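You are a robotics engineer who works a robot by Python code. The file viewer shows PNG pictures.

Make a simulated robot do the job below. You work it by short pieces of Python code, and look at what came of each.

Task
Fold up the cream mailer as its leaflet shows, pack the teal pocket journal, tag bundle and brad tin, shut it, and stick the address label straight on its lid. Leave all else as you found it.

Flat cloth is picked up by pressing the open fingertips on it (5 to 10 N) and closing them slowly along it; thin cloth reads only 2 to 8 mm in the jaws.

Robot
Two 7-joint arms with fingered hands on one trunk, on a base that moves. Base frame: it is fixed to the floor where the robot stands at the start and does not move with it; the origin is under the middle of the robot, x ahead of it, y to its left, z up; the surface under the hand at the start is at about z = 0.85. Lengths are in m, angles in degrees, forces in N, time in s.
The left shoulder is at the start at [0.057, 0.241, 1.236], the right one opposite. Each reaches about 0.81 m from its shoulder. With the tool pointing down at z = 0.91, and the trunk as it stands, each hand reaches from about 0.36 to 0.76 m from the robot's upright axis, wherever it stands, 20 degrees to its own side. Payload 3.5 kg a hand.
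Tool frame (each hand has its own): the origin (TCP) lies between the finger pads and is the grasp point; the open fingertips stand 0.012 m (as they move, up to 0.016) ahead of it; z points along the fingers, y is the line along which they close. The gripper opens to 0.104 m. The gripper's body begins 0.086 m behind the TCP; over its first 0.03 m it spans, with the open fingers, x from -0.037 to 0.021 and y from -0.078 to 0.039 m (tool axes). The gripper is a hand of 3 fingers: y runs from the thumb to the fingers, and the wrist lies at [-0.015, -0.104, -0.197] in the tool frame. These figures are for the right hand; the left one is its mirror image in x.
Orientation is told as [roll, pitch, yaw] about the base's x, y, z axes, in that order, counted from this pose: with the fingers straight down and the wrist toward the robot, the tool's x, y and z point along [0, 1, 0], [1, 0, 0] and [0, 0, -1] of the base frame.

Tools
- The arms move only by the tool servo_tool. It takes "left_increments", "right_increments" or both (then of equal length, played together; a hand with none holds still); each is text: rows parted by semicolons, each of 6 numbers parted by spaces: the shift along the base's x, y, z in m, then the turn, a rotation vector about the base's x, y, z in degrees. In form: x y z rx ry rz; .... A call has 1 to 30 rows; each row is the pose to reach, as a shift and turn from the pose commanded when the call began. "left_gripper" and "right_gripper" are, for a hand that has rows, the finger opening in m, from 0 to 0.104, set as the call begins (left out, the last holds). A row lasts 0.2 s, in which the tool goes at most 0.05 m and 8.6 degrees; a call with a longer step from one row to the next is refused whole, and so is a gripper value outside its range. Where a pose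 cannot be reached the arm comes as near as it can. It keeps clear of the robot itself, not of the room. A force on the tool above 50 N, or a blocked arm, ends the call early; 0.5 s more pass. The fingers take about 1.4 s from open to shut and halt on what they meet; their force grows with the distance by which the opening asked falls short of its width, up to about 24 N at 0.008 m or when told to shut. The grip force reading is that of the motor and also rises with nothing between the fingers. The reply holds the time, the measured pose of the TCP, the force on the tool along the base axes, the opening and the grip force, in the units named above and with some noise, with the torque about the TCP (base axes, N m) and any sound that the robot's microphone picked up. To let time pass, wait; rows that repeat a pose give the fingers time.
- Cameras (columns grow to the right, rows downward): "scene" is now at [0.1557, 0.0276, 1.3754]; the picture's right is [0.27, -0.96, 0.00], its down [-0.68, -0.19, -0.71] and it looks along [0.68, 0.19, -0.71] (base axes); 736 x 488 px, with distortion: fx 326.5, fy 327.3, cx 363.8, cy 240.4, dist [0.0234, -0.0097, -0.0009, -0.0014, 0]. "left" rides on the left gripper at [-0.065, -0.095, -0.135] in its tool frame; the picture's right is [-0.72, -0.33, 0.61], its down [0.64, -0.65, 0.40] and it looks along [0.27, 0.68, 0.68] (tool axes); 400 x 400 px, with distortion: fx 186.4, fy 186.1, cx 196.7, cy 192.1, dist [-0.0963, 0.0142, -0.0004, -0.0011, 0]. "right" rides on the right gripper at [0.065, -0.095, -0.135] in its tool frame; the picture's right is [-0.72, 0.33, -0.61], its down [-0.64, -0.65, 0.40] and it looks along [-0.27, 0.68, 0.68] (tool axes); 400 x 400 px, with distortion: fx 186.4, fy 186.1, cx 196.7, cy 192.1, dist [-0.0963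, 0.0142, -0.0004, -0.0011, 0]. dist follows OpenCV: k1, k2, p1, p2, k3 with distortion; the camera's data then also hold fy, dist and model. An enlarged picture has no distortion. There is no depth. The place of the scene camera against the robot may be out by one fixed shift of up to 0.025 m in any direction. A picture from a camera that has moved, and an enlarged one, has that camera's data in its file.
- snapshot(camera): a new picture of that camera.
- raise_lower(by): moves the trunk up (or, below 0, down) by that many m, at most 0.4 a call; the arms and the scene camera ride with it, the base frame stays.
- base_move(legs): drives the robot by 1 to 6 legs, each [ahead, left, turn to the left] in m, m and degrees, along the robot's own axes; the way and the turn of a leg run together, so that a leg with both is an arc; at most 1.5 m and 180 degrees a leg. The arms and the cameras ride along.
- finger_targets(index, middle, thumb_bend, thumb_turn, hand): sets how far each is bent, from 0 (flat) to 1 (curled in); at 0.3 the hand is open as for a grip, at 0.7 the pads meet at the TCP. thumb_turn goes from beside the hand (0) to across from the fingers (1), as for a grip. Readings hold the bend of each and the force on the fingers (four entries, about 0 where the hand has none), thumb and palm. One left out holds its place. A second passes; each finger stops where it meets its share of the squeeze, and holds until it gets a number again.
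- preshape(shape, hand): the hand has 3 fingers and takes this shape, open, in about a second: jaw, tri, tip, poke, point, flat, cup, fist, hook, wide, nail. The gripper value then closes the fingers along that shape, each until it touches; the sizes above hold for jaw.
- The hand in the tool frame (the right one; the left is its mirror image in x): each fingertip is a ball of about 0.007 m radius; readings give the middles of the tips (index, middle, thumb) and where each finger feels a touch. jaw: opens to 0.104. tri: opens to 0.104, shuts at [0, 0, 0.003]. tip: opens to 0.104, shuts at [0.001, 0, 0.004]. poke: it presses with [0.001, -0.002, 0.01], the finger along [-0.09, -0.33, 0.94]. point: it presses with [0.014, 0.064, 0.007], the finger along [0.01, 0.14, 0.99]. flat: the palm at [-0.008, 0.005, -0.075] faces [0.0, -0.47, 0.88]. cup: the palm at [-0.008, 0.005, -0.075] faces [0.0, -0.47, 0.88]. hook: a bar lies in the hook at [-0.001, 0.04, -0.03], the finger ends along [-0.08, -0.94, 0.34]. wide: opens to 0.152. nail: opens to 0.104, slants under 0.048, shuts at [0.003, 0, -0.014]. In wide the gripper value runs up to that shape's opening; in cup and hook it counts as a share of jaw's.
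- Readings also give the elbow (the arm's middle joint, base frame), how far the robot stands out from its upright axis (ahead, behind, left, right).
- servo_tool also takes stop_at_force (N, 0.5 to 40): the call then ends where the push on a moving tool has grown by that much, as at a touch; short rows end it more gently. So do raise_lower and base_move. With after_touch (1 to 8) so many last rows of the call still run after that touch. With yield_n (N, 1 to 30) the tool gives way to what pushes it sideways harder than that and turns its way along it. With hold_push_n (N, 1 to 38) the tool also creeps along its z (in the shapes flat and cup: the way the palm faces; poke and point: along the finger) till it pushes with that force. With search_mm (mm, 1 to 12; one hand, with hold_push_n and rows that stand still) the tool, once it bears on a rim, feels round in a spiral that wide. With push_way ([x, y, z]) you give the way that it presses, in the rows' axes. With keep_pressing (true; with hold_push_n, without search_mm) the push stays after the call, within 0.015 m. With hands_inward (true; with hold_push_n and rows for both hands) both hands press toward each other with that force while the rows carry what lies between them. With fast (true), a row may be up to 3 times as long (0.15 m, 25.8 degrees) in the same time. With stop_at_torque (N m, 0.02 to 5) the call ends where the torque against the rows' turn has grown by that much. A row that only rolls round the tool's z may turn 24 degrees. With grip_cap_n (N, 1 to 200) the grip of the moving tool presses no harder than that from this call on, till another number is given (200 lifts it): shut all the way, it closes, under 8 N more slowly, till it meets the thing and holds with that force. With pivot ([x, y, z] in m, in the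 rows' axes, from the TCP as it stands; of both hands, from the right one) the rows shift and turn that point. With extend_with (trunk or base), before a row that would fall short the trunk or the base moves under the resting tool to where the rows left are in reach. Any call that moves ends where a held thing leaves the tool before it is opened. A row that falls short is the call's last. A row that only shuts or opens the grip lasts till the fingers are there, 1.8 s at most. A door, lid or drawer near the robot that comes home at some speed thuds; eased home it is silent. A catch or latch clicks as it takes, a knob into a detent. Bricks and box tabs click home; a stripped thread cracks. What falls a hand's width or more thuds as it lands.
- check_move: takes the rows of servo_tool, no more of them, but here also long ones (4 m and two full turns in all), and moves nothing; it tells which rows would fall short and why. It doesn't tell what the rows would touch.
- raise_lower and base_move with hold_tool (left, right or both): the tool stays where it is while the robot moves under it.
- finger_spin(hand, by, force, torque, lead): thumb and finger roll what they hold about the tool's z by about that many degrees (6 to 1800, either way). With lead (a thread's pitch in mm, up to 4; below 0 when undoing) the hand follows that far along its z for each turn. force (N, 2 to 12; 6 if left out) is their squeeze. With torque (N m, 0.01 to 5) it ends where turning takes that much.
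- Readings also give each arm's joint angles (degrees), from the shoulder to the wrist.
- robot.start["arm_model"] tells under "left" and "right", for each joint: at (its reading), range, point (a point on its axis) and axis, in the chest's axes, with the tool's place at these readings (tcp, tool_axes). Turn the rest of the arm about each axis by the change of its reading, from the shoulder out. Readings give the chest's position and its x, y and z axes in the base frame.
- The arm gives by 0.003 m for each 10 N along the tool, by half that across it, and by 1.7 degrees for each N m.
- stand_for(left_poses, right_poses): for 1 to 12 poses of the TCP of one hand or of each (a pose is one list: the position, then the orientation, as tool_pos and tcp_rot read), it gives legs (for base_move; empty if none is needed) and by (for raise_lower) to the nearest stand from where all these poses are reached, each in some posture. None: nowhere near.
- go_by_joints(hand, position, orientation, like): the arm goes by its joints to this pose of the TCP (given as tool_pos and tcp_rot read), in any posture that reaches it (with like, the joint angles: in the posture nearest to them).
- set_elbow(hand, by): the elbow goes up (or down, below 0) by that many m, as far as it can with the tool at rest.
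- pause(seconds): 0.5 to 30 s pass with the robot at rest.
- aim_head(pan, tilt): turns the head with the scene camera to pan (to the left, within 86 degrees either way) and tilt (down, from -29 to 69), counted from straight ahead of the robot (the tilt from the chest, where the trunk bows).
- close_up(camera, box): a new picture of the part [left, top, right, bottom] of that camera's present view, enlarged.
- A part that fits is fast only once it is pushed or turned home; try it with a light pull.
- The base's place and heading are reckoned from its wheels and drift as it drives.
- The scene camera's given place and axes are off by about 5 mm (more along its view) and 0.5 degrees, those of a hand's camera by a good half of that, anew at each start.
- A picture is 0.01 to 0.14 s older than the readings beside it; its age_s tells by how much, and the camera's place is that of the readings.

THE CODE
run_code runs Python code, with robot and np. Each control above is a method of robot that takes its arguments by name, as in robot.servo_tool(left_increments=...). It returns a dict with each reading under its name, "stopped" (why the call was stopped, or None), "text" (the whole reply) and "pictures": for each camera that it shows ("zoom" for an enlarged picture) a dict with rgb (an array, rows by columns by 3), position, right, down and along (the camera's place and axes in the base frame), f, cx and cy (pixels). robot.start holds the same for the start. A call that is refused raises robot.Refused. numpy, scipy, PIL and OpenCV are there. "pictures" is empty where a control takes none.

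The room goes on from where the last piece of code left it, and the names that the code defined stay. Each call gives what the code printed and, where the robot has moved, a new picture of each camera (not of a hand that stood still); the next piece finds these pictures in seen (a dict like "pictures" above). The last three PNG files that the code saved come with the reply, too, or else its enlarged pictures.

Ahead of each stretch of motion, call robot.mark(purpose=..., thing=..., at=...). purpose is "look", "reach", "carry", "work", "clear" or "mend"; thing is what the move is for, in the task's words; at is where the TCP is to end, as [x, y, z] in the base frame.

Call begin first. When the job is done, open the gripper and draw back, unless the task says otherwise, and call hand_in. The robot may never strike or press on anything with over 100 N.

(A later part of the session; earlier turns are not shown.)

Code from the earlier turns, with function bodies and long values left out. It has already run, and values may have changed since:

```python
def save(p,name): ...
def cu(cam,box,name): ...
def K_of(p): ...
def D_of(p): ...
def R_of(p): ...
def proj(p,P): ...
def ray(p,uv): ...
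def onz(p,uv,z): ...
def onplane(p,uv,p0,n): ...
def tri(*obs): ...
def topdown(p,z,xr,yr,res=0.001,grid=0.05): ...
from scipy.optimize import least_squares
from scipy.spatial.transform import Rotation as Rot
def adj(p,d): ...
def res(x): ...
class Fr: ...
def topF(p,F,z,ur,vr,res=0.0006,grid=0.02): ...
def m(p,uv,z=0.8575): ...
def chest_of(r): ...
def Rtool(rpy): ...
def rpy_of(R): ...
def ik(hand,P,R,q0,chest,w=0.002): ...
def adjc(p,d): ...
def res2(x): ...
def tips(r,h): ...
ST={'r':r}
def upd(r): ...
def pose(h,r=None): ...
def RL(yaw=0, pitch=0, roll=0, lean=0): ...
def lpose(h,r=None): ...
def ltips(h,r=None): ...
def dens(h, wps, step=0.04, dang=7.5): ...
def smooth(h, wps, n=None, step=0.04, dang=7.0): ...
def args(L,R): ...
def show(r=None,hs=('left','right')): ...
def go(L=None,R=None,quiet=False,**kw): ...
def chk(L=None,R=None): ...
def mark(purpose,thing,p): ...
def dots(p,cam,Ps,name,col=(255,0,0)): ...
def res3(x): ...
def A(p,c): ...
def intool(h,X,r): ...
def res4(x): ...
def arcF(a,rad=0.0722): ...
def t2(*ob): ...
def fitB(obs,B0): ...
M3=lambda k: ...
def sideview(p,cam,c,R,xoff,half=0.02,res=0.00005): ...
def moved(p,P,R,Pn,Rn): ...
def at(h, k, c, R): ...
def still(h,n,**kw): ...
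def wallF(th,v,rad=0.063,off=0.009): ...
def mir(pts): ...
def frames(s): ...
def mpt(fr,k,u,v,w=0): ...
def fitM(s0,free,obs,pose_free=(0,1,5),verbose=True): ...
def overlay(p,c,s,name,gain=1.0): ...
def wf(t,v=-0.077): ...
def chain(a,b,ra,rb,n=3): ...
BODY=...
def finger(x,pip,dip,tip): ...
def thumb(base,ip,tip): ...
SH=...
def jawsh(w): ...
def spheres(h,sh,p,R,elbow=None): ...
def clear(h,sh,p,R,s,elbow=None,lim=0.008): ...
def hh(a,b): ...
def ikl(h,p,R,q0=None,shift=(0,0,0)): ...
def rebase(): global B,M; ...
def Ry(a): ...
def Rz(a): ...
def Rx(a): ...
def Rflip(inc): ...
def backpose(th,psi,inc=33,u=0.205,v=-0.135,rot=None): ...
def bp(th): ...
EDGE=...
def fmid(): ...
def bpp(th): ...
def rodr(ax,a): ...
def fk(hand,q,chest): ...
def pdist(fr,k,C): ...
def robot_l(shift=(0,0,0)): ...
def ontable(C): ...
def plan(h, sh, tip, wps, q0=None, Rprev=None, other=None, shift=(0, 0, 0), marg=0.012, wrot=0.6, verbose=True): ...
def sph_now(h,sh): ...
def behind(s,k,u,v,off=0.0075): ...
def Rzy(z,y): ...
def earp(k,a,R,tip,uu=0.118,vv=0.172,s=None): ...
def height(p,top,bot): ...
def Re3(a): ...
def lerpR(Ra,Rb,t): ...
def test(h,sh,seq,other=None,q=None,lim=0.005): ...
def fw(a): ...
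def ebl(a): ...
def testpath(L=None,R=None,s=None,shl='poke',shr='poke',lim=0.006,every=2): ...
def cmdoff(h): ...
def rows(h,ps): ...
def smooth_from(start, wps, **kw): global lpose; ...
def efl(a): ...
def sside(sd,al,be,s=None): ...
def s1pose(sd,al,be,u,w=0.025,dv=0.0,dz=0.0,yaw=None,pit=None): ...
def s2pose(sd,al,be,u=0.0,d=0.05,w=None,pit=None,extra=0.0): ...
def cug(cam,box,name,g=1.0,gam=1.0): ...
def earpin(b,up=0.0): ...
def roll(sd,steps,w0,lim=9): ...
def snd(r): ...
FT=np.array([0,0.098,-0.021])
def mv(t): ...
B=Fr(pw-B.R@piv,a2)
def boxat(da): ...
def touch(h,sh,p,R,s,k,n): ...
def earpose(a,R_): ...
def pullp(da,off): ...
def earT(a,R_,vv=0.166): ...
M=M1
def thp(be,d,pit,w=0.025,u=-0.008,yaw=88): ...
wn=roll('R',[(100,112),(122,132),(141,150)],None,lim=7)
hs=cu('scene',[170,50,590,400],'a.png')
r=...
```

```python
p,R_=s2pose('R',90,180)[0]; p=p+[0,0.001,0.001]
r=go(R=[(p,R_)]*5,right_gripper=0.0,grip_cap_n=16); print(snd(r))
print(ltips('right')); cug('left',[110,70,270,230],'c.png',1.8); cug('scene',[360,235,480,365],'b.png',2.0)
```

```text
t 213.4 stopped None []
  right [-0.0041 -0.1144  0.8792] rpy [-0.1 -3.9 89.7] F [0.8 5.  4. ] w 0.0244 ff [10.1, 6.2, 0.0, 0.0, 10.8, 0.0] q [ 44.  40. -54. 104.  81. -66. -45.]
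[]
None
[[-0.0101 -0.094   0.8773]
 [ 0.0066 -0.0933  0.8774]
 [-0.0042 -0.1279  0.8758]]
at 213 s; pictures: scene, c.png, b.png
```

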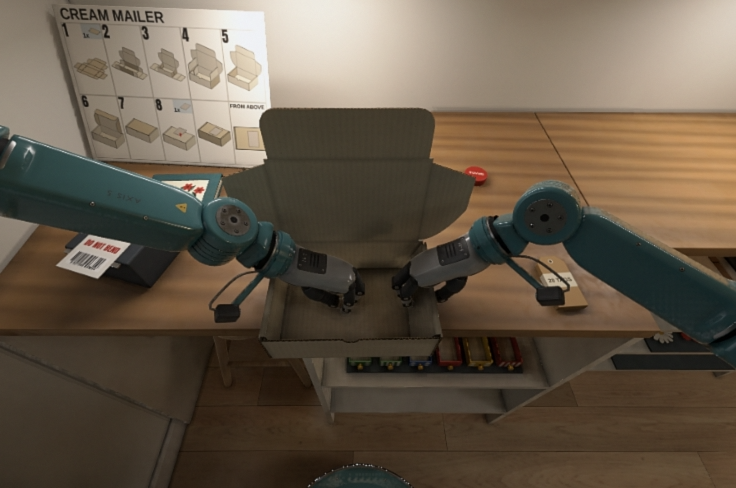

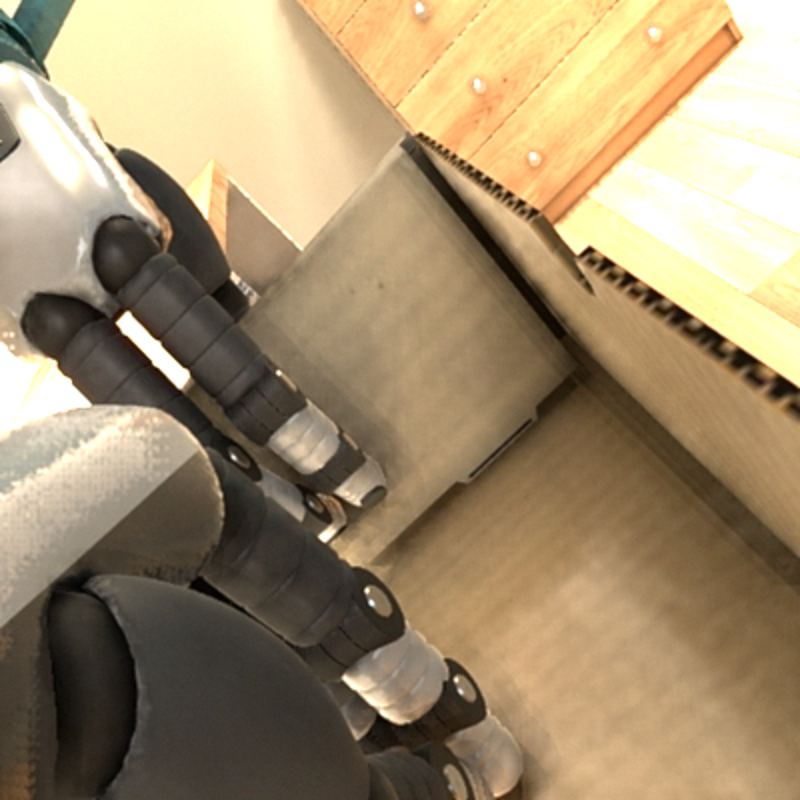

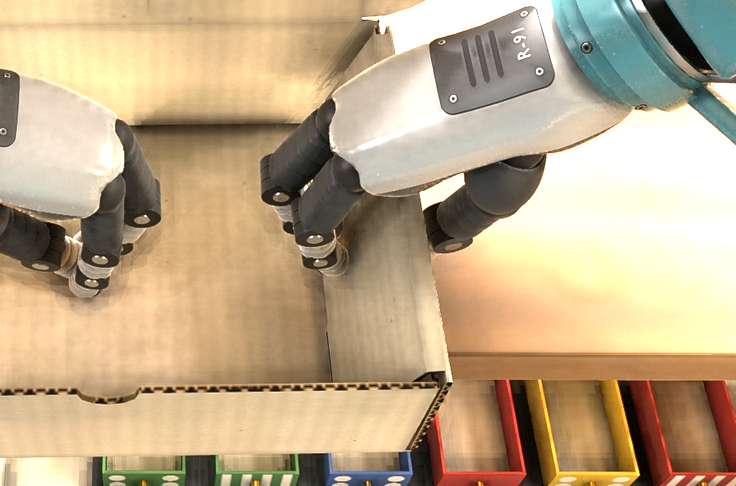

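```python
ST['raw']=True; p,R_=lpose('right')
r=go(R=[(p+[0,0,0.0012],R_),(p+[0,0,0.0025],R_)]+[(p+[0,0,0.0025],R_)]*3,right_gripper=0.0,grip_cap_n=200); print(snd(r)); ST['raw']=False
print(ltips('right')); cug('left',[110,70,270,230],'c.png',1.8); cug('scene',[360,235,480,365],'b.png',2.0)
```

```text
t 214.5 stopped None []
  right [-0.0022 -0.1158  0.8796] rpy [ 0.  -3.6 89.6] F [0.1 1.3 0.3] w 0.0216 ff [12.2, 6.0, 0.1, 0.1, 16.0, 0.0] q [ 44.  40. -54. 105.  81. -66. -45.]
[]
None
[[-0.009  -0.0988  0.878 ]
 [ 0.008  -0.0969  0.8782]
 [-0.0019 -0.1277  0.8777]]
at 215 s; pictures: scene, right, c.png, b.png
```

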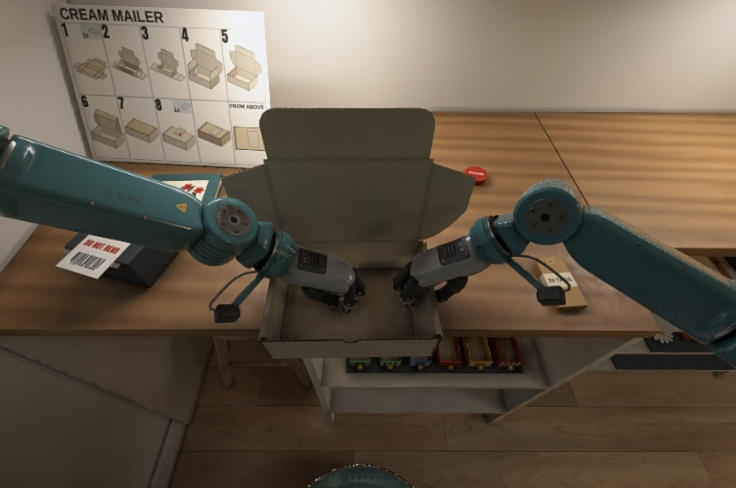

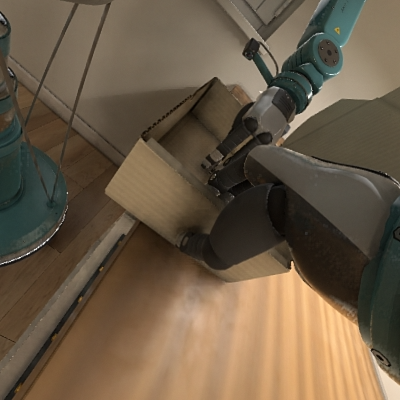

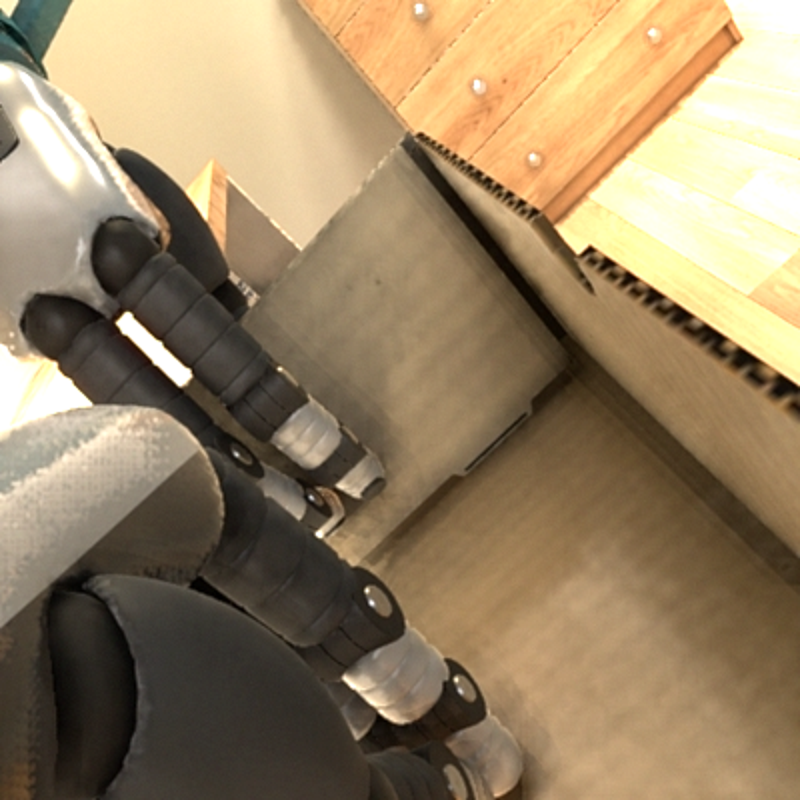

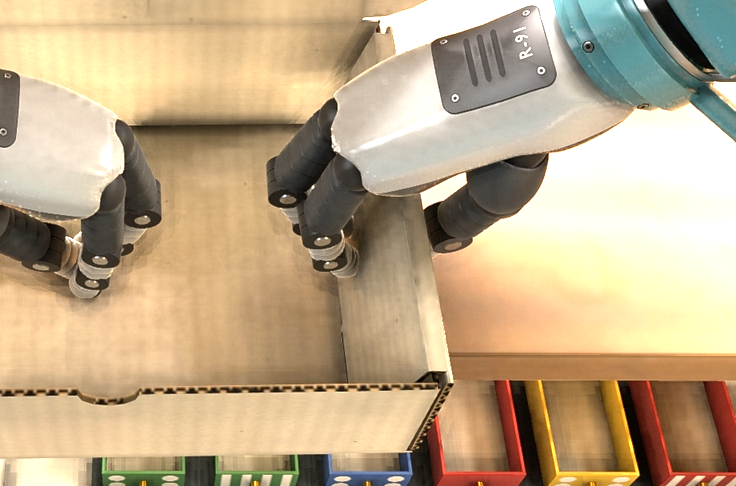

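```python
ST['raw']=True; p,R_=lpose('right')
r=go(R=[(p+[0,-0.0005,0.0008],R_),(p+[0,-0.001,0.0015],R_)]+[(p+[0,-0.001,0.0015],R_)]*4,right_gripper=0.0); print(snd(r)); ST['raw']=False
print(ltips('right'),r['right_grasp_force']); cug('left',[110,70,270,230],'c.png',1.8); cug('scene',[360,235,480,365],'b.png',2.0)
```

```text
t 217.8 stopped None []
  right [-0.003  -0.1205  0.8794] rpy [ 0.2 -3.2 89.8] F [ 0.1 -4.  -1.8] w 0.0103 ff [9.3, 5.8, 0.1, 0.1, 18.5, 0.0] q [ 45.  40. -54. 105.  81. -67. -45.]
[]
None
[[-0.0089 -0.1103  0.8767]
 [ 0.0079 -0.1096  0.8784]
 [-0.003  -0.1277  0.8773]] 23.8
at 218 s; pictures: scene, right, c.png, b.png
```

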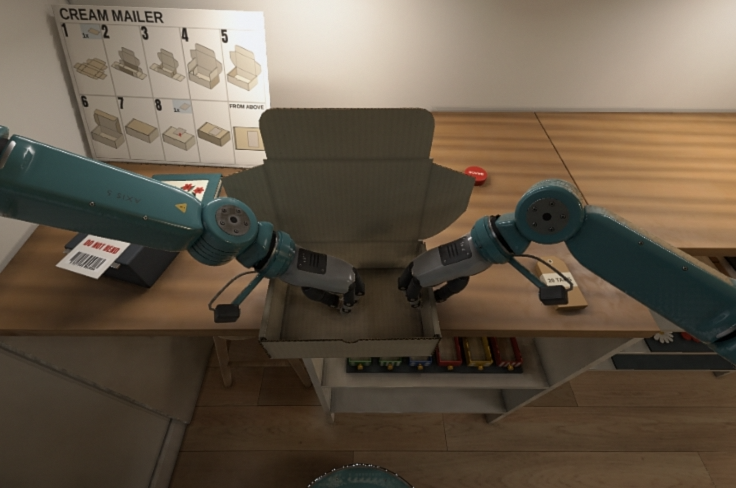

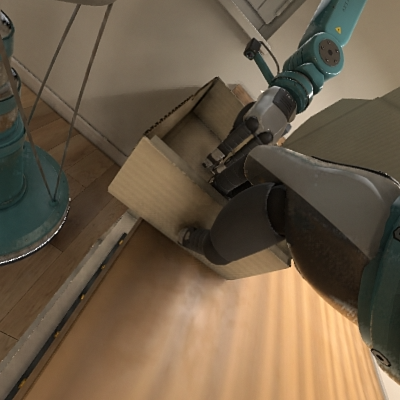

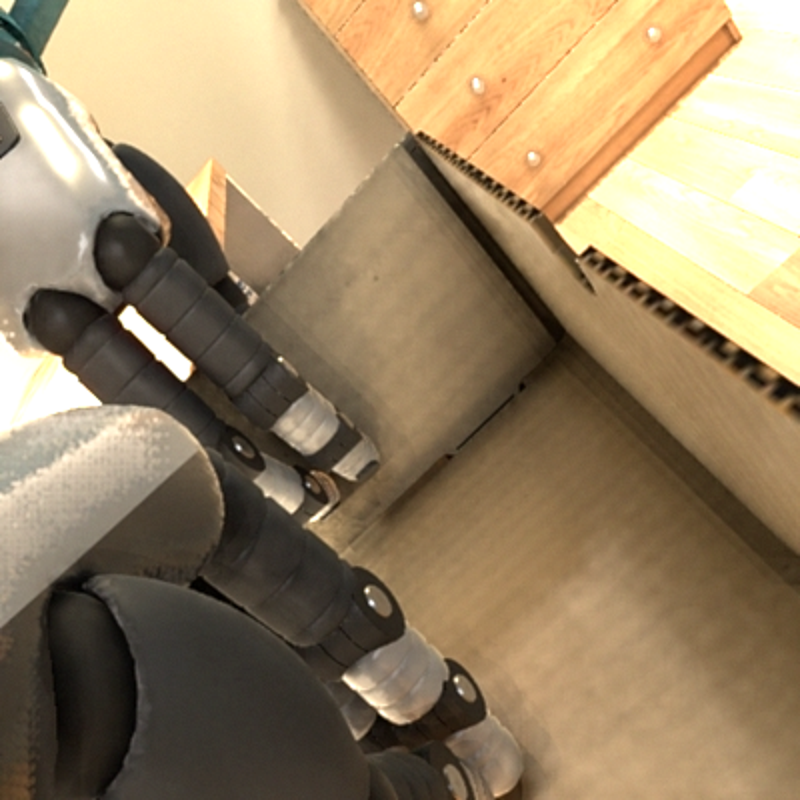

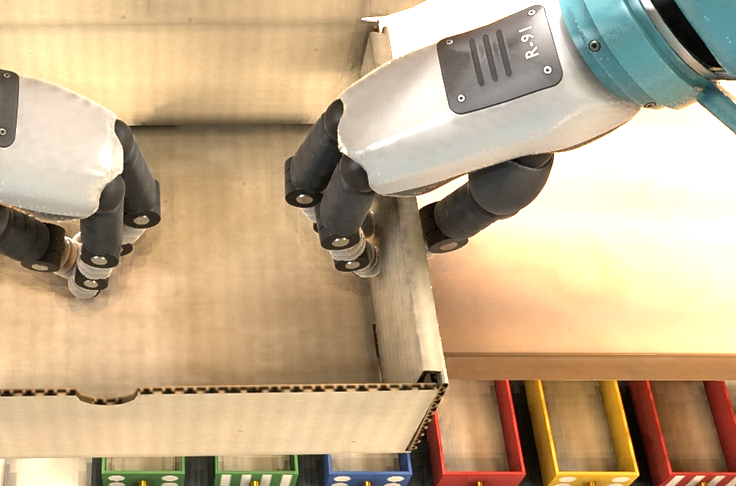

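```python
M.update(sideR=90,spineR=90,inR=90)
Sr=sph_now('right',jawsh(0.01))
for yw,pt,rl in ((-64,-23,-5),(-70,-20,-5),(-60,-18,-8)):
    Rf=RL(yw,pt,rl); pf=np.array([-0.052,-0.124,0.9375])-Rf@FT
    print(yw,pt,rl); test('left','flat',[((pf,Rf),M)],other=Sr,lim=0.012)
print('jaw')
for yw,pt,rl in ((-75,-25,0),(-70,-20,10),(-70,-20,-10),(-80,-25,-12)):
    Rf=RL(yw,pt,rl); pf=np.array([-0.052,-0.117,0.937])-Rf@np.array([0,0,0.003])
    print(yw,pt,rl); test('left',jawsh(0),[((pf,Rf),M)],other=Sr,lim=0.012)
print(np.round(np.array(SH['flat']),3)); print(np.round(np.array(BODY),3)); print(np.round(np.array(jawsh(0)),3))
```

```text
-64 -23 -5
[-0.09  -0.051  0.88 ] [  62   38 -103  125    0  -31   63] 0 {'eFR': (11, 5), 'sideR': (6, 5), 'spineR': (6, 5), 'inR': (8, 4)} hand (20, (10, 18)) obst (167, (29, 20))
-70 -20 -5
[-0.083 -0.045  0.884] [  70   37 -107  122   14  -25   53] 0 {'eFR': (11, 5), 'sideR': (6, 5), 'spineR': (6, 5), 'inR': (9, 5)} hand (19, (9, 18)) obst (172, (29, 20))
-60 -18 -8
[-0.098 -0.05   0.887] [  64   36 -103  127    8  -39   63] 0 {'sideR': (6, 11), 'spineR': (6, 11), 'inR': (9, 10)} hand (21, (10, 18)) obst (169, (30, 20))
jaw
-75 -25 0
[-0.052 -0.116  0.94 ] [  79   25 -106  117   14  -26   60] 0 {'eFR': (6, 17), 'sideR': (6, 17), 'spineR': (2, 17), 'inR': (2, 17)} hand (2, (8, 19)) obst (192, (30, 20))
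-70 -20 10
[-0.053 -0.116  0.94 ] [  78   20 -105  123   10  -51   61] 0 {'eFR': (7, 17), 'sideR': (6, 17), 'spineR': (2, 17), 'inR': (2, 17)} hand (7, (8, 19)) obst (190, (30, 20))
-70 -20 -10
[-0.052 -0.116  0.94 ] [  85   23 -109  114   30  -22   58] 0 {'eFR': (7, 17), 'sideR': (4, 11), 'spineR': (2, 17), 'inR': (2, 17)} hand (-7, (8, 19)) obst (212, (30, 20))
-80 -25 -12
[-0.052 -0.116  0.94 ] [  91   21 -118  106   -8    1   97] 0 {'eFR': (6, 17), 'sideR': (5, 11), 'spineR': (2, 17), 'inR': (2, 17)} hand (-5, (8, 19)) obst (214, (11, 1))
[[ 0.011  0.03  -0.079  0.011]
 [ 0.011  0.046 -0.066  0.01 ]
 [ 0.011  0.062 -0.052  0.01 ]
 [ 0.012  0.079 -0.036  0.009]
 [ 0.012  0.086 -0.029  0.008]
 [ 0.012  0.094 -0.022  0.008]
 [-0.011  0.03  -0.079  0.011]
 [-0.011  0.049 -0.064  0.01 ]
 [-0.011  0.068 -0.05   0.01 ]
 [-0.01   0.088 -0.034  0.009]
 [-0.01   0.097 -0.027  0.008]
 [-0.01   0.106 -0.02   0.008]
 [ 0.022 -0.02  -0.095  0.019]
 [ 0.028 -0.002 -0.083  0.014]
 [ 0.034  0.017 -0.07   0.012]
 [ 0.04   0.035 -0.058  0.009]
 [ 0.041  0.045 -0.052  0.008]
 [ 0.042  0.055 -0.046  0.008]]
[[ 0.     0.018 -0.09   0.022]
 [-0.002  0.    -0.105  0.026]
 [-0.005 -0.025 -0.122  0.027]
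 [-0.01  -0.05  -0.138  0.03 ]
 [-0.015 -0.072 -0.153  0.038]
 [-0.015 -0.104 -0.197  0.052]
 [ 0.068 -0.103 -0.143  0.023]
 [ 0.035 -0.095 -0.15   0.012]]
[[ 0.008  0.03  -0.079  0.011]
 [ 0.008  0.031 -0.058  0.01 ]
 [ 0.008  0.032 -0.038  0.01 ]
 [ 0.006  0.012 -0.013  0.009]
 [ 0.006  0.01  -0.005  0.008]
 [ 0.006  0.008  0.003  0.008]
 [-0.011  0.03  -0.079  0.011]
 [-0.011  0.031 -0.058  0.01 ]
 [-0.011  0.032 -0.038  0.01 ]
 [-0.011  0.012 -0.013  0.009]
 [-0.011  0.01  -0.004  0.008]
 [-0.011  0.008  0.004  0.008]
 [ 0.002 -0.032 -0.082  0.019]
 [ 0.001 -0.026 -0.062  0.014]
 [ 0.001 -0.02  -0.041  0.012]
 [ 0.    -0.014 -0.021  0.009]
 [ 0.    -0.01  -0.009  0.008]
 [ 0.    -0.008  0.003  0.008]]
at 218 s; pictures: none, as the robot has not moved
```

```python
Rf=RL(-66,-22,-5); pf=np.array([-0.052,-0.124,0.941])-Rf@FT
pl,Rl=lpose('left'); pm=np.array([-0.06,0.03,0.955])
L1=smooth('left',[(pl+[0,0,0.06],Rl),(pm,Rf)])
L2=smooth_from(L1[-1],[(pf+[0,0.03,0.025],Rf),(pf,Rf)])
testpath(L=L1[1:],shl=jawsh(0),shr=jawsh(0.01),every=1)
testpath(L=[L1[-1]],shl=jawsh(0.104),shr=jawsh(0.01),every=1)
testpath(L=[L1[-1]]+L2,shl='flat',shr=jawsh(0.01),every=1)
print(robot.check_move(**args(L1+L2,None))['text'])
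```

```text
rows 5 flags 0
0 {'L': {'front': (-1, 17)}}
rows 1 flags 1
1 {'hh': (16, (11, 18))}
2 {'hh': (5, (11, 18))}
3 {'hh': (13, (11, 18))}
4 {'hh': (18, (10, 18))}
rows 5 flags 4
every row is in reach
left fingertips at the last pose, as now bent (base frame): [[0.427, -0.053, 0.883], [0.439, -0.042, 0.882], [0.431, -0.045, 0.884]]
at 218 s; pictures: scene
```

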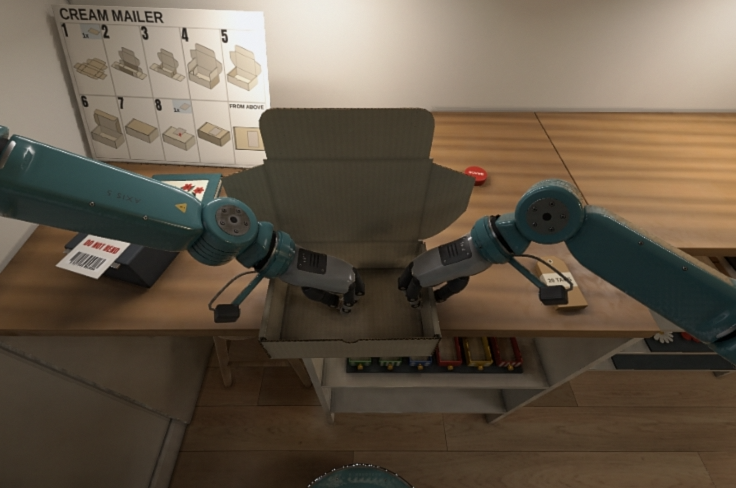

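```python
pm=np.array([-0.082,0.03,0.968]); pf=np.array([-0.055,-0.124,0.941])-Rf@FT
L1=smooth('left',[(pl+[0,0,0.075],Rl),(pm,Rf)])
L2=smooth_from(L1[-1],[(pf+[-0.006,0.022,0.025],Rf),(pf,Rf)])
testpath(L=L1[1:],shl=jawsh(0),shr=jawsh(0.01),every=1)
testpath(L=[L1[-1]],shl=jawsh(0.104),shr=jawsh(0.01),every=1)
testpath(L=[L1[-1]]+L2,shl='flat',shr=jawsh(0.01),every=1)
mark('reach','cream mailer',pf)
ST['raw']=True; pr,Rr=lpose('right')
r=go(L=L1,R=[(pr+[0,-0.0006,-0.0008],Rr)],grip_cap_n=9); snd(r); ST['raw']=False
r=upd(robot.preshape(shape='flat',hand='left')); snd(r)
r=go(L=smooth('left',[(pf+[-0.006,0.022,0.025],Rf),(pf,Rf)])); snd(r); show(r,['right']); print(ltips('left'))
cug('scene',[330,235,480,375],'b.png',1.8)
```

```text
rows 6 flags 0
rows 1 flags 0
2 {'hh': (13, (11, 18))}
3 {'hh': (17, (11, 18))}
rows 5 flags 2
t 220.3 stopped None []
  left [-0.0813  0.0318  0.9632] rpy [ -5.2 -22.2 -66.1] F [-0.2 -0.5  1.4] w 0.0 ff [0.0, 0.0, 0.1, 0.0, 0.0, 0.0] q [ 107.   47. -137.  139.  -19.  -22.  102.]
  right [-0.0031 -0.1173  0.8811] rpy [ 0.  -3.5 89.7] F [ 0.2  0.7 -0.9] w 0.0098 ff [2.7, 3.3, 0.0, 0.0, 6.2, 0.0] q [ 45.  40. -54. 105.  81. -67. -44.]
[]
[]
t 222.6 stopped None []
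  left [-0.0915 -0.05    0.8822] rpy [ -5.2 -22.2 -66.1] F [0.4 0.  0. ] w 0.0958 ff [0.1, 0.1, 0.1, 0.0, 0.0, 0.0] q [  87.   28. -130.  125.  -22.  -34.  103.]
[]
t 222.6 stopped None []
  right [-0.0032 -0.117   0.8809] rpy [ 0.1 -3.5 89.7] F [-0.3  0.5  0.2] w 0.0098 ff [2.7, 3.3, 0.0, 0.0, 6.2, 0.0] q [ 44.  40. -54. 105.  81. -67. -45.]
[[-0.069  -0.1262  0.9418]
 [-0.0453 -0.1276  0.9345]
 [-0.1103 -0.0939  0.9498]]
at 223 s; pictures: scene, left, b.png
```

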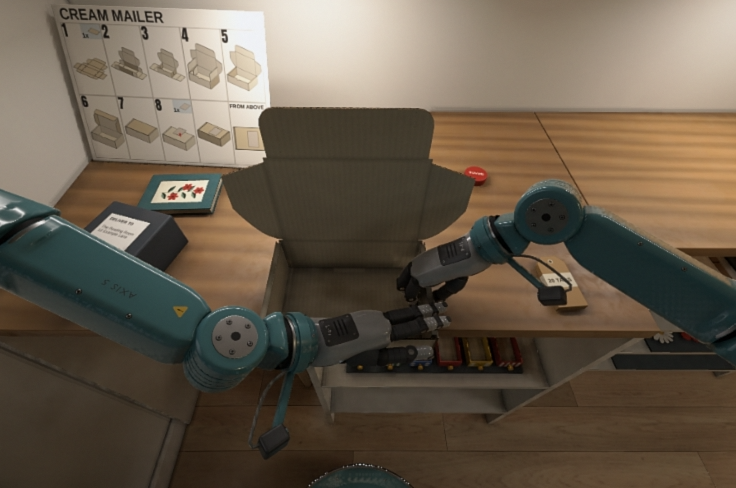

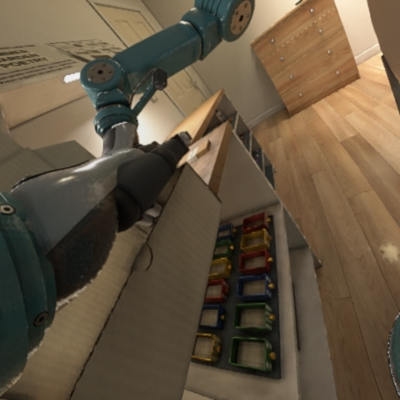

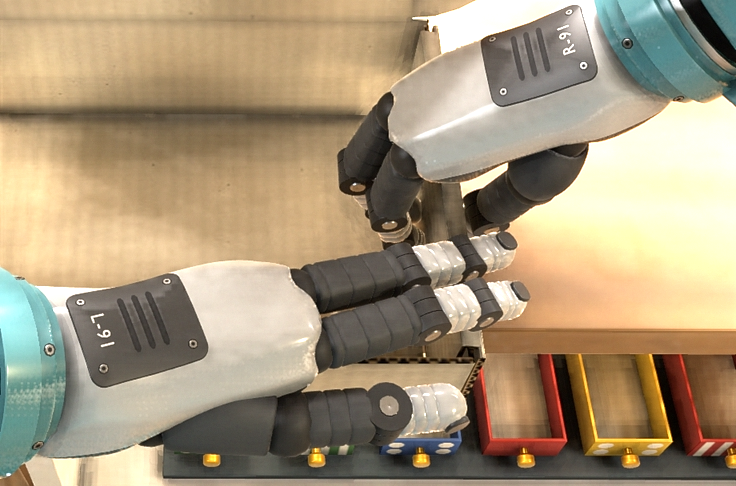

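```python
print(ontable(np.array([[0,-0.117,0.85],[0,0.117,0.85]])))
pl,Rl=lpose('left'); Sr=sph_now('right',jawsh(0.01))
for du in (0,0.008,0.012): print(du,hh(spheres('left','flat',pl+[du,0,-0.002],Rl),Sr))
e=cug('scene',[430,300,560,350],'a.png',1.3); 
print(e['rgb'].shape)
sc=robot.snapshot(camera='scene')['pictures']['scene']
print(proj(A(e,'scene'),np.array(EDGE)))
```

```text
[0.0426 0.0378]
0 (22, (11, 13))
0.008 (15, (11, 13))
0.012 (12, (11, 13))
(486, 736, 3)
[[  492.3826   271.6084]
 [  763.478    271.6189]
 [-2384.0482   273.3843]
 [-1857.8297   274.1245]
 [-1469.6794   275.7679]
 [  959.1376   288.0936]
 [ 1295.4137   287.4883]]
at 223 s; pictures: a.png
```

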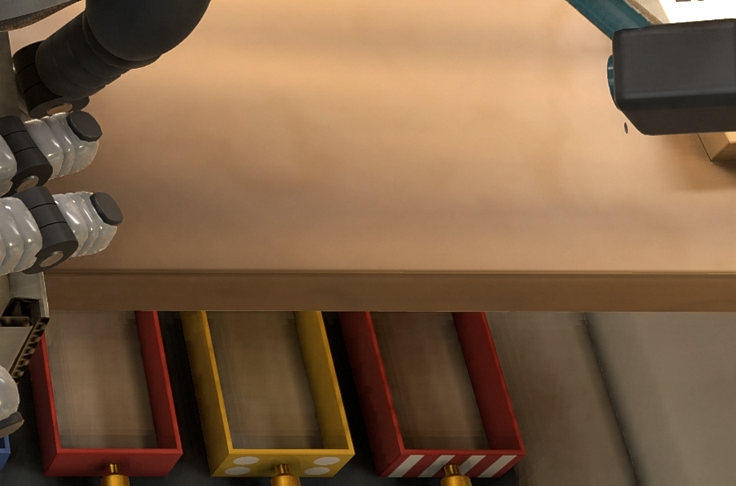

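```python
pl,Rl=lpose('left')
r=go(L=[(pl+[0.011,0.001,0.001],Rl)])
mark('work','cream mailer',pl+[0.011,0.001,-0.004])
r=still('left',7,hold_push_n=19,push_way=[0,0,-1]); snd(r); show(r,['right']); print(ltips('left'))
cug('scene',[330,235,480,375],'b.png',1.8)
```

```text
t 223.1 stopped None []
  left [-0.0797 -0.0488  0.8839] rpy [ -5.1 -22.1 -66.1] F [-0.3 -0.3 -0.4] w 0.0958 ff [0.0, 0.0, 0.0, 0.0, 0.0, 0.0] q [  88.   29. -129.  124.  -22.  -32.  103.]
t 225.0 stopped None ['heard: click, click']
  left [-0.0801 -0.0499  0.8614] rpy [ -4.6 -23.  -66.5] F [-0.7 -0.5  7.4] w 0.0 ff [4.1, 3.1, 0.0, 0.0, 0.1, 0.0] q [  82.   29. -128.  120.  -27.  -30.  103.]
['heard: click, click']
t 225.0 stopped None ['heard: click, click']
  right [-0.0033 -0.1171  0.8808] rpy [ 0.  -3.5 89.7] F [ 0.7 -0.1 -1.7] w 0.0095 ff [2.4, 3.4, 0.0, 0.0, 6.1, 0.1] q [ 44.  40. -54. 105.  81. -66. -45.]
[[-0.0564 -0.1276  0.9283]
 [-0.0321 -0.1273  0.9262]
 [-0.1    -0.0931  0.9291]]
at 225 s; pictures: scene, left, b.png
```

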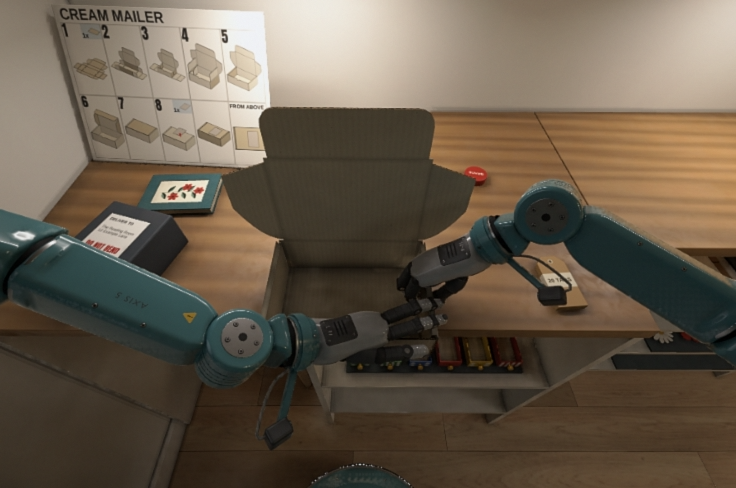

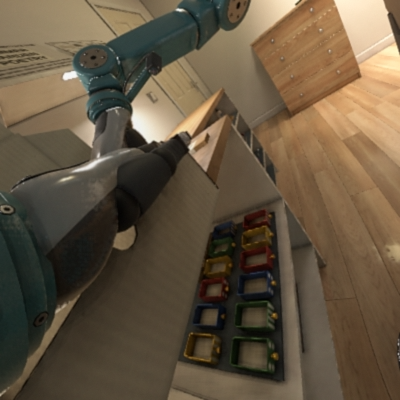

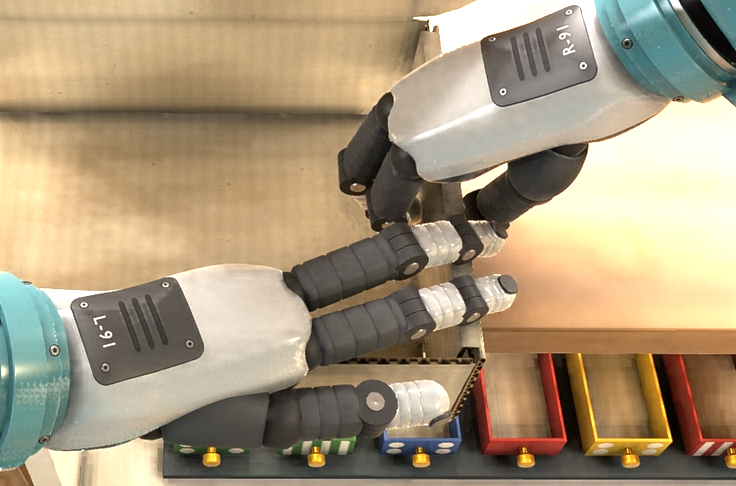

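```python
j1=cu('scene',[125,160,235,230],'a.png'); t1=cu('scene',[445,155,505,197],'b.png'); d1=cu('scene',[60,190,200,290],'c.png')
```

```text
at 225 s; pictures: a.png, b.png, c.png
```

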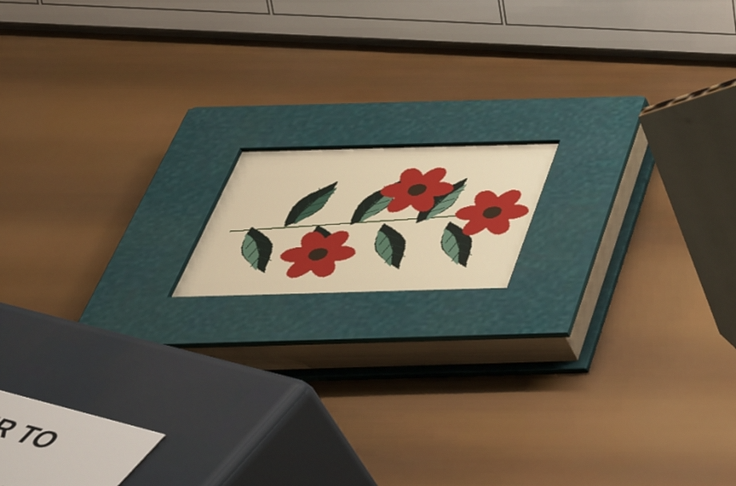

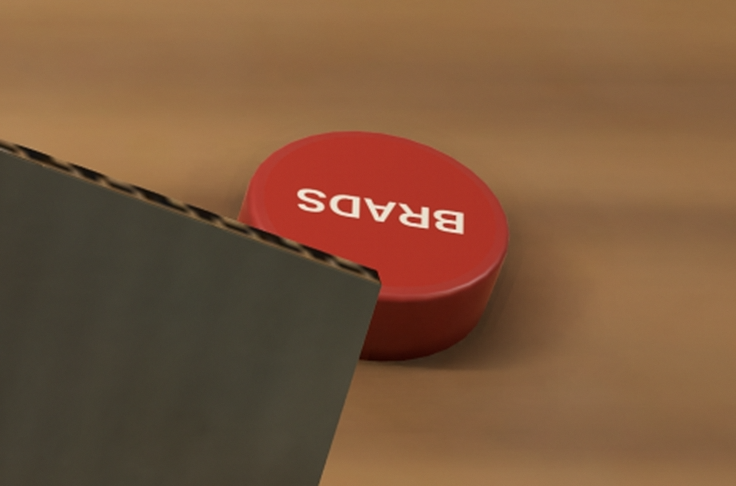

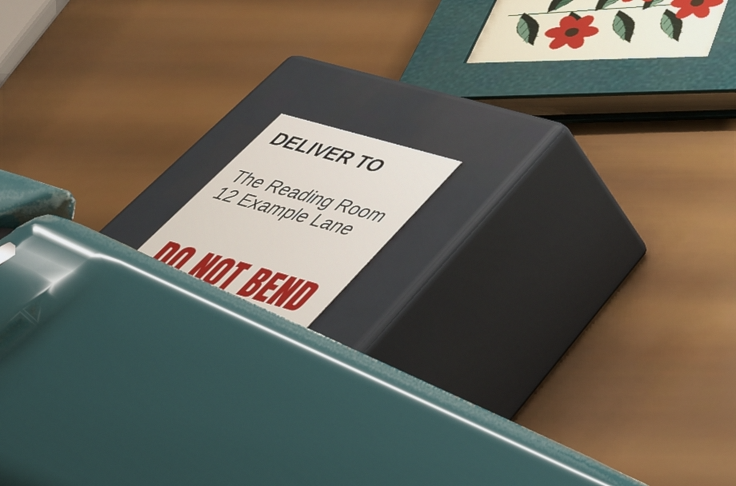

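```python
def oz(p,uv,z,cam='scene'): return B.l(onz(A(p,cam),uv,z))
b=oz(j1,(588,373),0.85); print('bottom corner',b)
for h in (0.016,0.018,0.02,0.022):
    c=[oz(j1,uv,0.85+h) for uv in ((570,333),(646,96),(190,108))]; print(h,c[0],c[1],c[2],'short',np.linalg.norm(c[1]-c[0]),'long',np.linalg.norm(c[2]-c[1]))
print('left edge pt',oz(j1,(80,320),0.87),'front edge pt',oz(j1,(170,343),0.87))
print('leaflet foot',oz(j1,(0,33),0.85),oz(j1,(730,68),0.85))
for h in (0.016,0.02):
    pts=np.array([oz(t1,uv,0.85+h) for uv in ((348,131),(508,232),(420,298),(246,200),(440,153),(490,272),(280,150))])
    so=least_squares(lambda x:np.linalg.norm(pts[:,:2]-x[:2],axis=1)-x[2],[*pts[:,:2].mean(0),0.02]); print(h,so.x,np.round(so.fun*1000,1))
pb_=np.array([oz(t1,uv,0.85) for uv in ((400,360),(440,355),(475,330),(362,358))]); print(pb_)
print('disp',oz(d1,(646,252),0.85),oz(d1,(513,418),0.85))
for h in (0.065,0.072,0.08): print(h,oz(d1,(566,125),0.85+h),oz(d1,(290,56),0.85+h),oz(d1,(282,113),0.85+h),oz(d1,(461,161),0.85+h))
print(B.o,B.a,robot_l((0,0,0)))
```

```text
bottom corner [0.2134 0.2817 0.85  ]
0.016 [0.2148 0.2818 0.866 ] [0.3204 0.2849 0.866 ] [0.3159 0.4293 0.866 ] short 0.10566386946399632 long 0.14447933168723073
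0.018 [0.2129 0.2806 0.868 ] [0.318  0.2837 0.868 ] [0.3136 0.4275 0.868 ] short 0.10522759453978375 long 0.14388279183115782
0.02 [0.211  0.2794 0.87  ] [0.3157 0.2825 0.87  ] [0.3112 0.4257 0.87  ] short 0.1047913196155712 long 0.14328625197508532
0.022 [0.209  0.2782 0.872 ] [0.3134 0.2812 0.872 ] [0.3089 0.4239 0.872 ] short 0.10435504469135849 long 0.14268971211901263
left edge pt [0.2179 0.4237 0.87  ] front edge pt [0.2083 0.3941 0.87  ]
leaflet foot [0.3738 0.5222 0.85  ] [0.3532 0.2697 0.85  ]
0.016 [ 0.3153 -0.2791  0.0245] [ 0.1  0.3 -0.3  0.5 -0.1  0.  -0.5]
0.02 [ 0.3107 -0.2769  0.0243] [ 0.1  0.3 -0.3  0.5 -0.1  0.  -0.5]
[[ 0.2915 -0.2825  0.85  ]
 [ 0.2928 -0.2906  0.85  ]
 [ 0.2998 -0.2992  0.85  ]
 [ 0.2922 -0.2753  0.85  ]]
disp [0.1428 0.3102 0.85  ] [0.0673 0.335  0.85  ]
0.065 [0.1508 0.315  0.915 ] [0.187  0.4288 0.915 ] [0.158  0.4191 0.915 ] [0.134  0.3462 0.915 ]
0.072 [0.1444 0.3097 0.922 ] [0.18   0.4218 0.922 ] [0.1514 0.4122 0.922 ] [0.1279 0.3405 0.922 ]
0.08 [0.1371 0.3038 0.93  ] [0.172  0.4137 0.93  ] [0.144  0.4044 0.93  ] [0.1209 0.3339 0.93  ]
[0.4884 0.0342 0.    ] 24.55622692263746 [-0.3996 -0.0114  0.    ]
at 225 s; pictures: none, as the robot has not moved
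```

```python
sc=cug('scene',[270,340,560,488],'a.png',1.8); 
s_=robot.snapshot(camera='scene')['pictures']['scene']
for z in (0,0.1,0.2,0.3): print(z,'base front',oz(s_,(360,465),z),'shelf',oz(s_,(333,421),z),oz(s_,(491,421),z),oz(s_,(420,413),z))
JC=np.array([0.2635,0.354,0.861]); TC=np.array([0.313,-0.278,0.861])
for sh in (0,0.04,0.06,0.08):
    a=ikl('left',JC,RL(2,0,0),q0=[90,30,-100,60,-40,20,30],shift=(sh,0,0)); b=ikl('right',TC,RL(10,0,0),q0=[50,30,-50,60,60,-40,-40],shift=(sh,0,0))
    print(sh,np.round(a[0]),round(a[1],4),np.round(b[0]),round(b[1],4))
def wp(p,R): return [float(x) for x in B.w(p)]+[float(x) for x in rpy_of(B.R@R)]
print(robot.stand_for(left_poses=[wp(JC,RL(2,0,0))],right_poses=[wp(TC,RL(10,0,0))]))
```

```text
0 base front [-0.162 -0.015  0.   ] shelf [-0.0285  0.0817  0.    ] [-0.0403 -0.497   0.    ] [-0.0094 -0.2397  0.    ]
0.1 base front [-0.1684 -0.0145  0.1   ] shelf [-0.0447  0.0749  0.1   ] [-0.0556 -0.4608  0.1   ] [-0.027  -0.2227  0.1   ]
0.2 base front [-0.1747 -0.0141  0.2   ] shelf [-0.0609  0.0682  0.2   ] [-0.071  -0.4247  0.2   ] [-0.0447 -0.2056  0.2   ]
0.3 base front [-0.181  -0.0137  0.3   ] shelf [-0.0771  0.0615  0.3   ] [-0.0863 -0.3886  0.3   ] [-0.0623 -0.1885  0.3   ]
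0 [ 73.  40. -84.  51.  67. -38.  24.] 0.0 [ 74.   9. -43.  11.  54. -39. -18.] 0.007
0.04 [ 70.  49. -83.  69.  57. -40.  36.] 0.0 [ 62.  22. -47.  46.  47. -50.   3.] 0.0
0.06 [ 71.  53. -85.  76.  54. -41.  42.] 0.0 [ 57.  26. -44.  57.  43. -53.   7.] 0.0
0.08 [ 71.  56. -87.  82.  51. -41.  46.] 0.0 [ 53.  29. -42.  65.  41. -56.  11.] 0.0
{'stopped': None, 'text': 'legs: [[0.075, 0.0, 0.0]]\nby: -0.1', 'legs': [[0.075, 0.0, 0.0]], 'by': -0.1, 'pictures': {}}
at 225 s; pictures: scene, a.png
```

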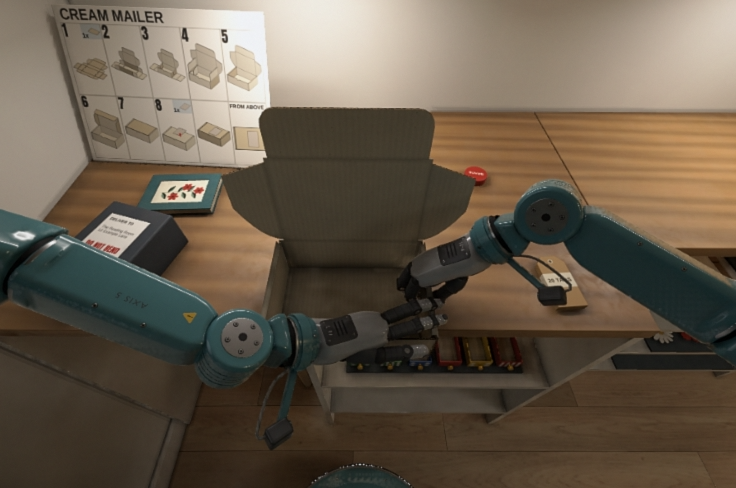

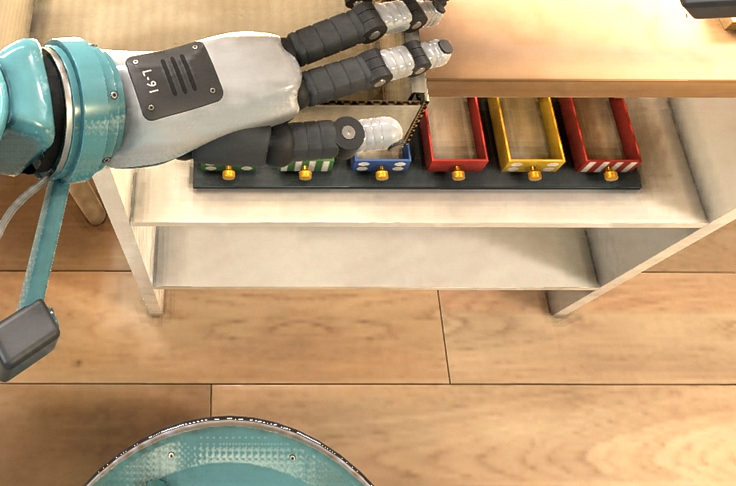

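```python
pl,Rl=lpose('left'); Rg=RL(-56,-20,-5); tM=np.array([0.010,0.106,-0.020])
pg=np.array([-0.0945,0.045,0.897])-Rg@tM
L1=smooth('left',[(pl+[0,0.003,0.036],Rl),(pl+[-0.045,0.085,0.045],Rl),(pg+[-0.012,-0.012,0.04],Rg),(pg,Rg)])
testpath(L=L1[1:],shl='flat',shr=jawsh(0.01),every=1,lim=0.004)
print([np.round(ikl('left',*x)[0]) for x in L1[::2]])
print(robot.check_move(**args(L1,None))['text'])
```

```text
5 {'L': {'front': (3, 11)}}
rows 6 flags 1
[array([  66.,   41., -104.,  127.,    4.,  -28.,   59.]), array([  61.,   58., -104.,  138.,    2.,  -23.,   54.]), array([  43.,   71., -100.,  142.,  -21.,  -26.,   67.]), array([ 40.,  71., -99., 135., -34., -20.,  77.])]
every row is in reach
left fingertips at the last pose, as now bent (base frame): [[0.365, 0.023, 0.905], [0.385, 0.038, 0.902], [0.31, 0.026, 0.91]]
at 225 s; pictures: scene
```

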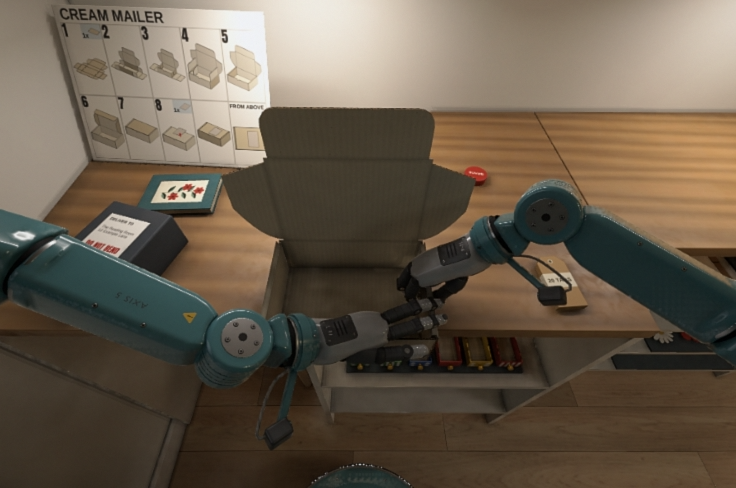

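```python
Rg=RL(-61,-20,-5); pg=np.array([-0.0945,0.04,0.897])-Rg@tM
L1=smooth('left',[(pl+[0,0.003,0.038],Rl),(pl+[-0.04,0.085,0.045],Rl),(pg+[-0.008,-0.012,0.04],Rg),(pg,Rg)])
testpath(L=L1[1:],shl='flat',shr=jawsh(0.01),every=1,lim=0.002)
mark('reach','cream mailer',pg)
ST['raw']=True; r=go(L=L1); 
pl,Rl=lpose('left'); pr,Rr=lpose('right')
d=Rot.from_euler('z',23.6-B.a,degrees=True).as_matrix()@np.array([1,0,0])
mark('carry','cream mailer',pr+d*0.095)
r=go(L=[(pl+d*x,Rl) for x in (0.008,0.022,0.038)],R=[(pr+d*x,Rr) for x in (0.005,0.019,0.035)]); ST['raw']=False
r=upd(robot.base_move(legs=[[0.06,0,0]])); show(r); print(r['robot x, y, heading'])
```

```text
rows 6 flags 0
t 226.9 stopped None []
  left [-0.1503  0.1192  0.8387] rpy [ -5.1 -19.  -60.5] F [ 0.6 -0.4 -0.3] w 0.0 ff [0.1, 0.0, 0.1, 0.1, 0.1, 0.0] q [  60.   69. -118.  133.  -39.  -17.   87.]
t 228.0 stopped None []
  left [-0.1121  0.1171  0.84  ] rpy [ -5.1 -18.9 -60.5] F [-1.1 -0.5  0.3] w 0.0 ff [0.1, 0.0, 0.0, 0.0, 0.0, 0.0] q [  66.   67. -117.  128.  -32.  -13.   86.]
  right [ 0.0318 -0.1182  0.8804] rpy [ 0.2 -3.6 89.7] F [ 0.   0.5 -0.1] w 0.0101 ff [2.4, 4.0, 0.1, 0.0, 6.2, 0.1] q [ 48.  36. -53.  96.  84. -69. -50.]
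t 229.2 stopped None []
  left [-0.0523  0.115   0.8386] rpy [ -5.1 -18.9 -60.5] F [-0.7  0.3 -0.1] w 0.0 ff [0.0, 0.1, 0.0, 0.0, 0.0, 0.0] q [  66.   67. -117.  128.  -32.  -13.   86.]
  right [ 0.091  -0.121   0.8802] rpy [ 0.1 -3.6 89.7] F [-0.3 -0.6  0.7] w 0.0098 ff [2.8, 3.4, 0.1, 0.0, 6.3, 0.1] q [ 48.  36. -53.  96.  83. -68. -50.]
[0.1789, -0.1196, 23.5]
at 229 s; pictures: scene, right, left
```

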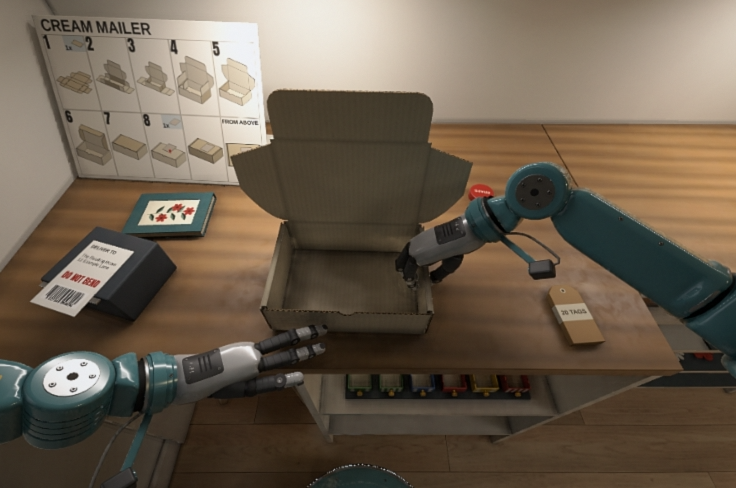

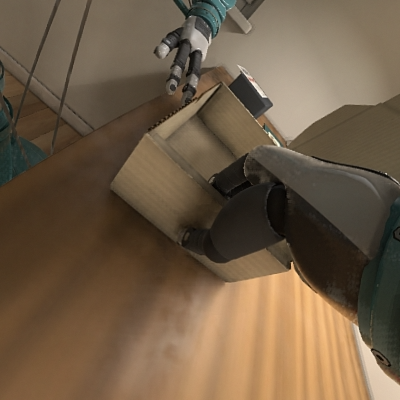

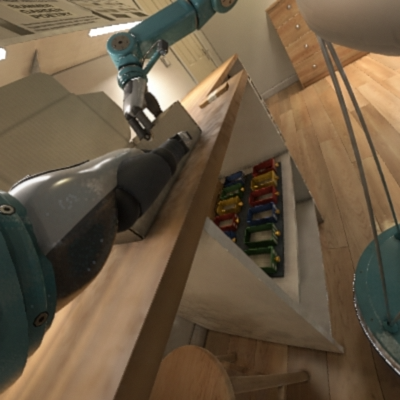

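```python
hs=cug('scene',[200,70,520,350],'a.png',1.4); j1=cu('scene',[115,180,225,250],'b.png'); g1=cu('scene',[525,275,635,355],'c.png')
```

```text
at 229 s; pictures: a.png, b.png, c.png
```

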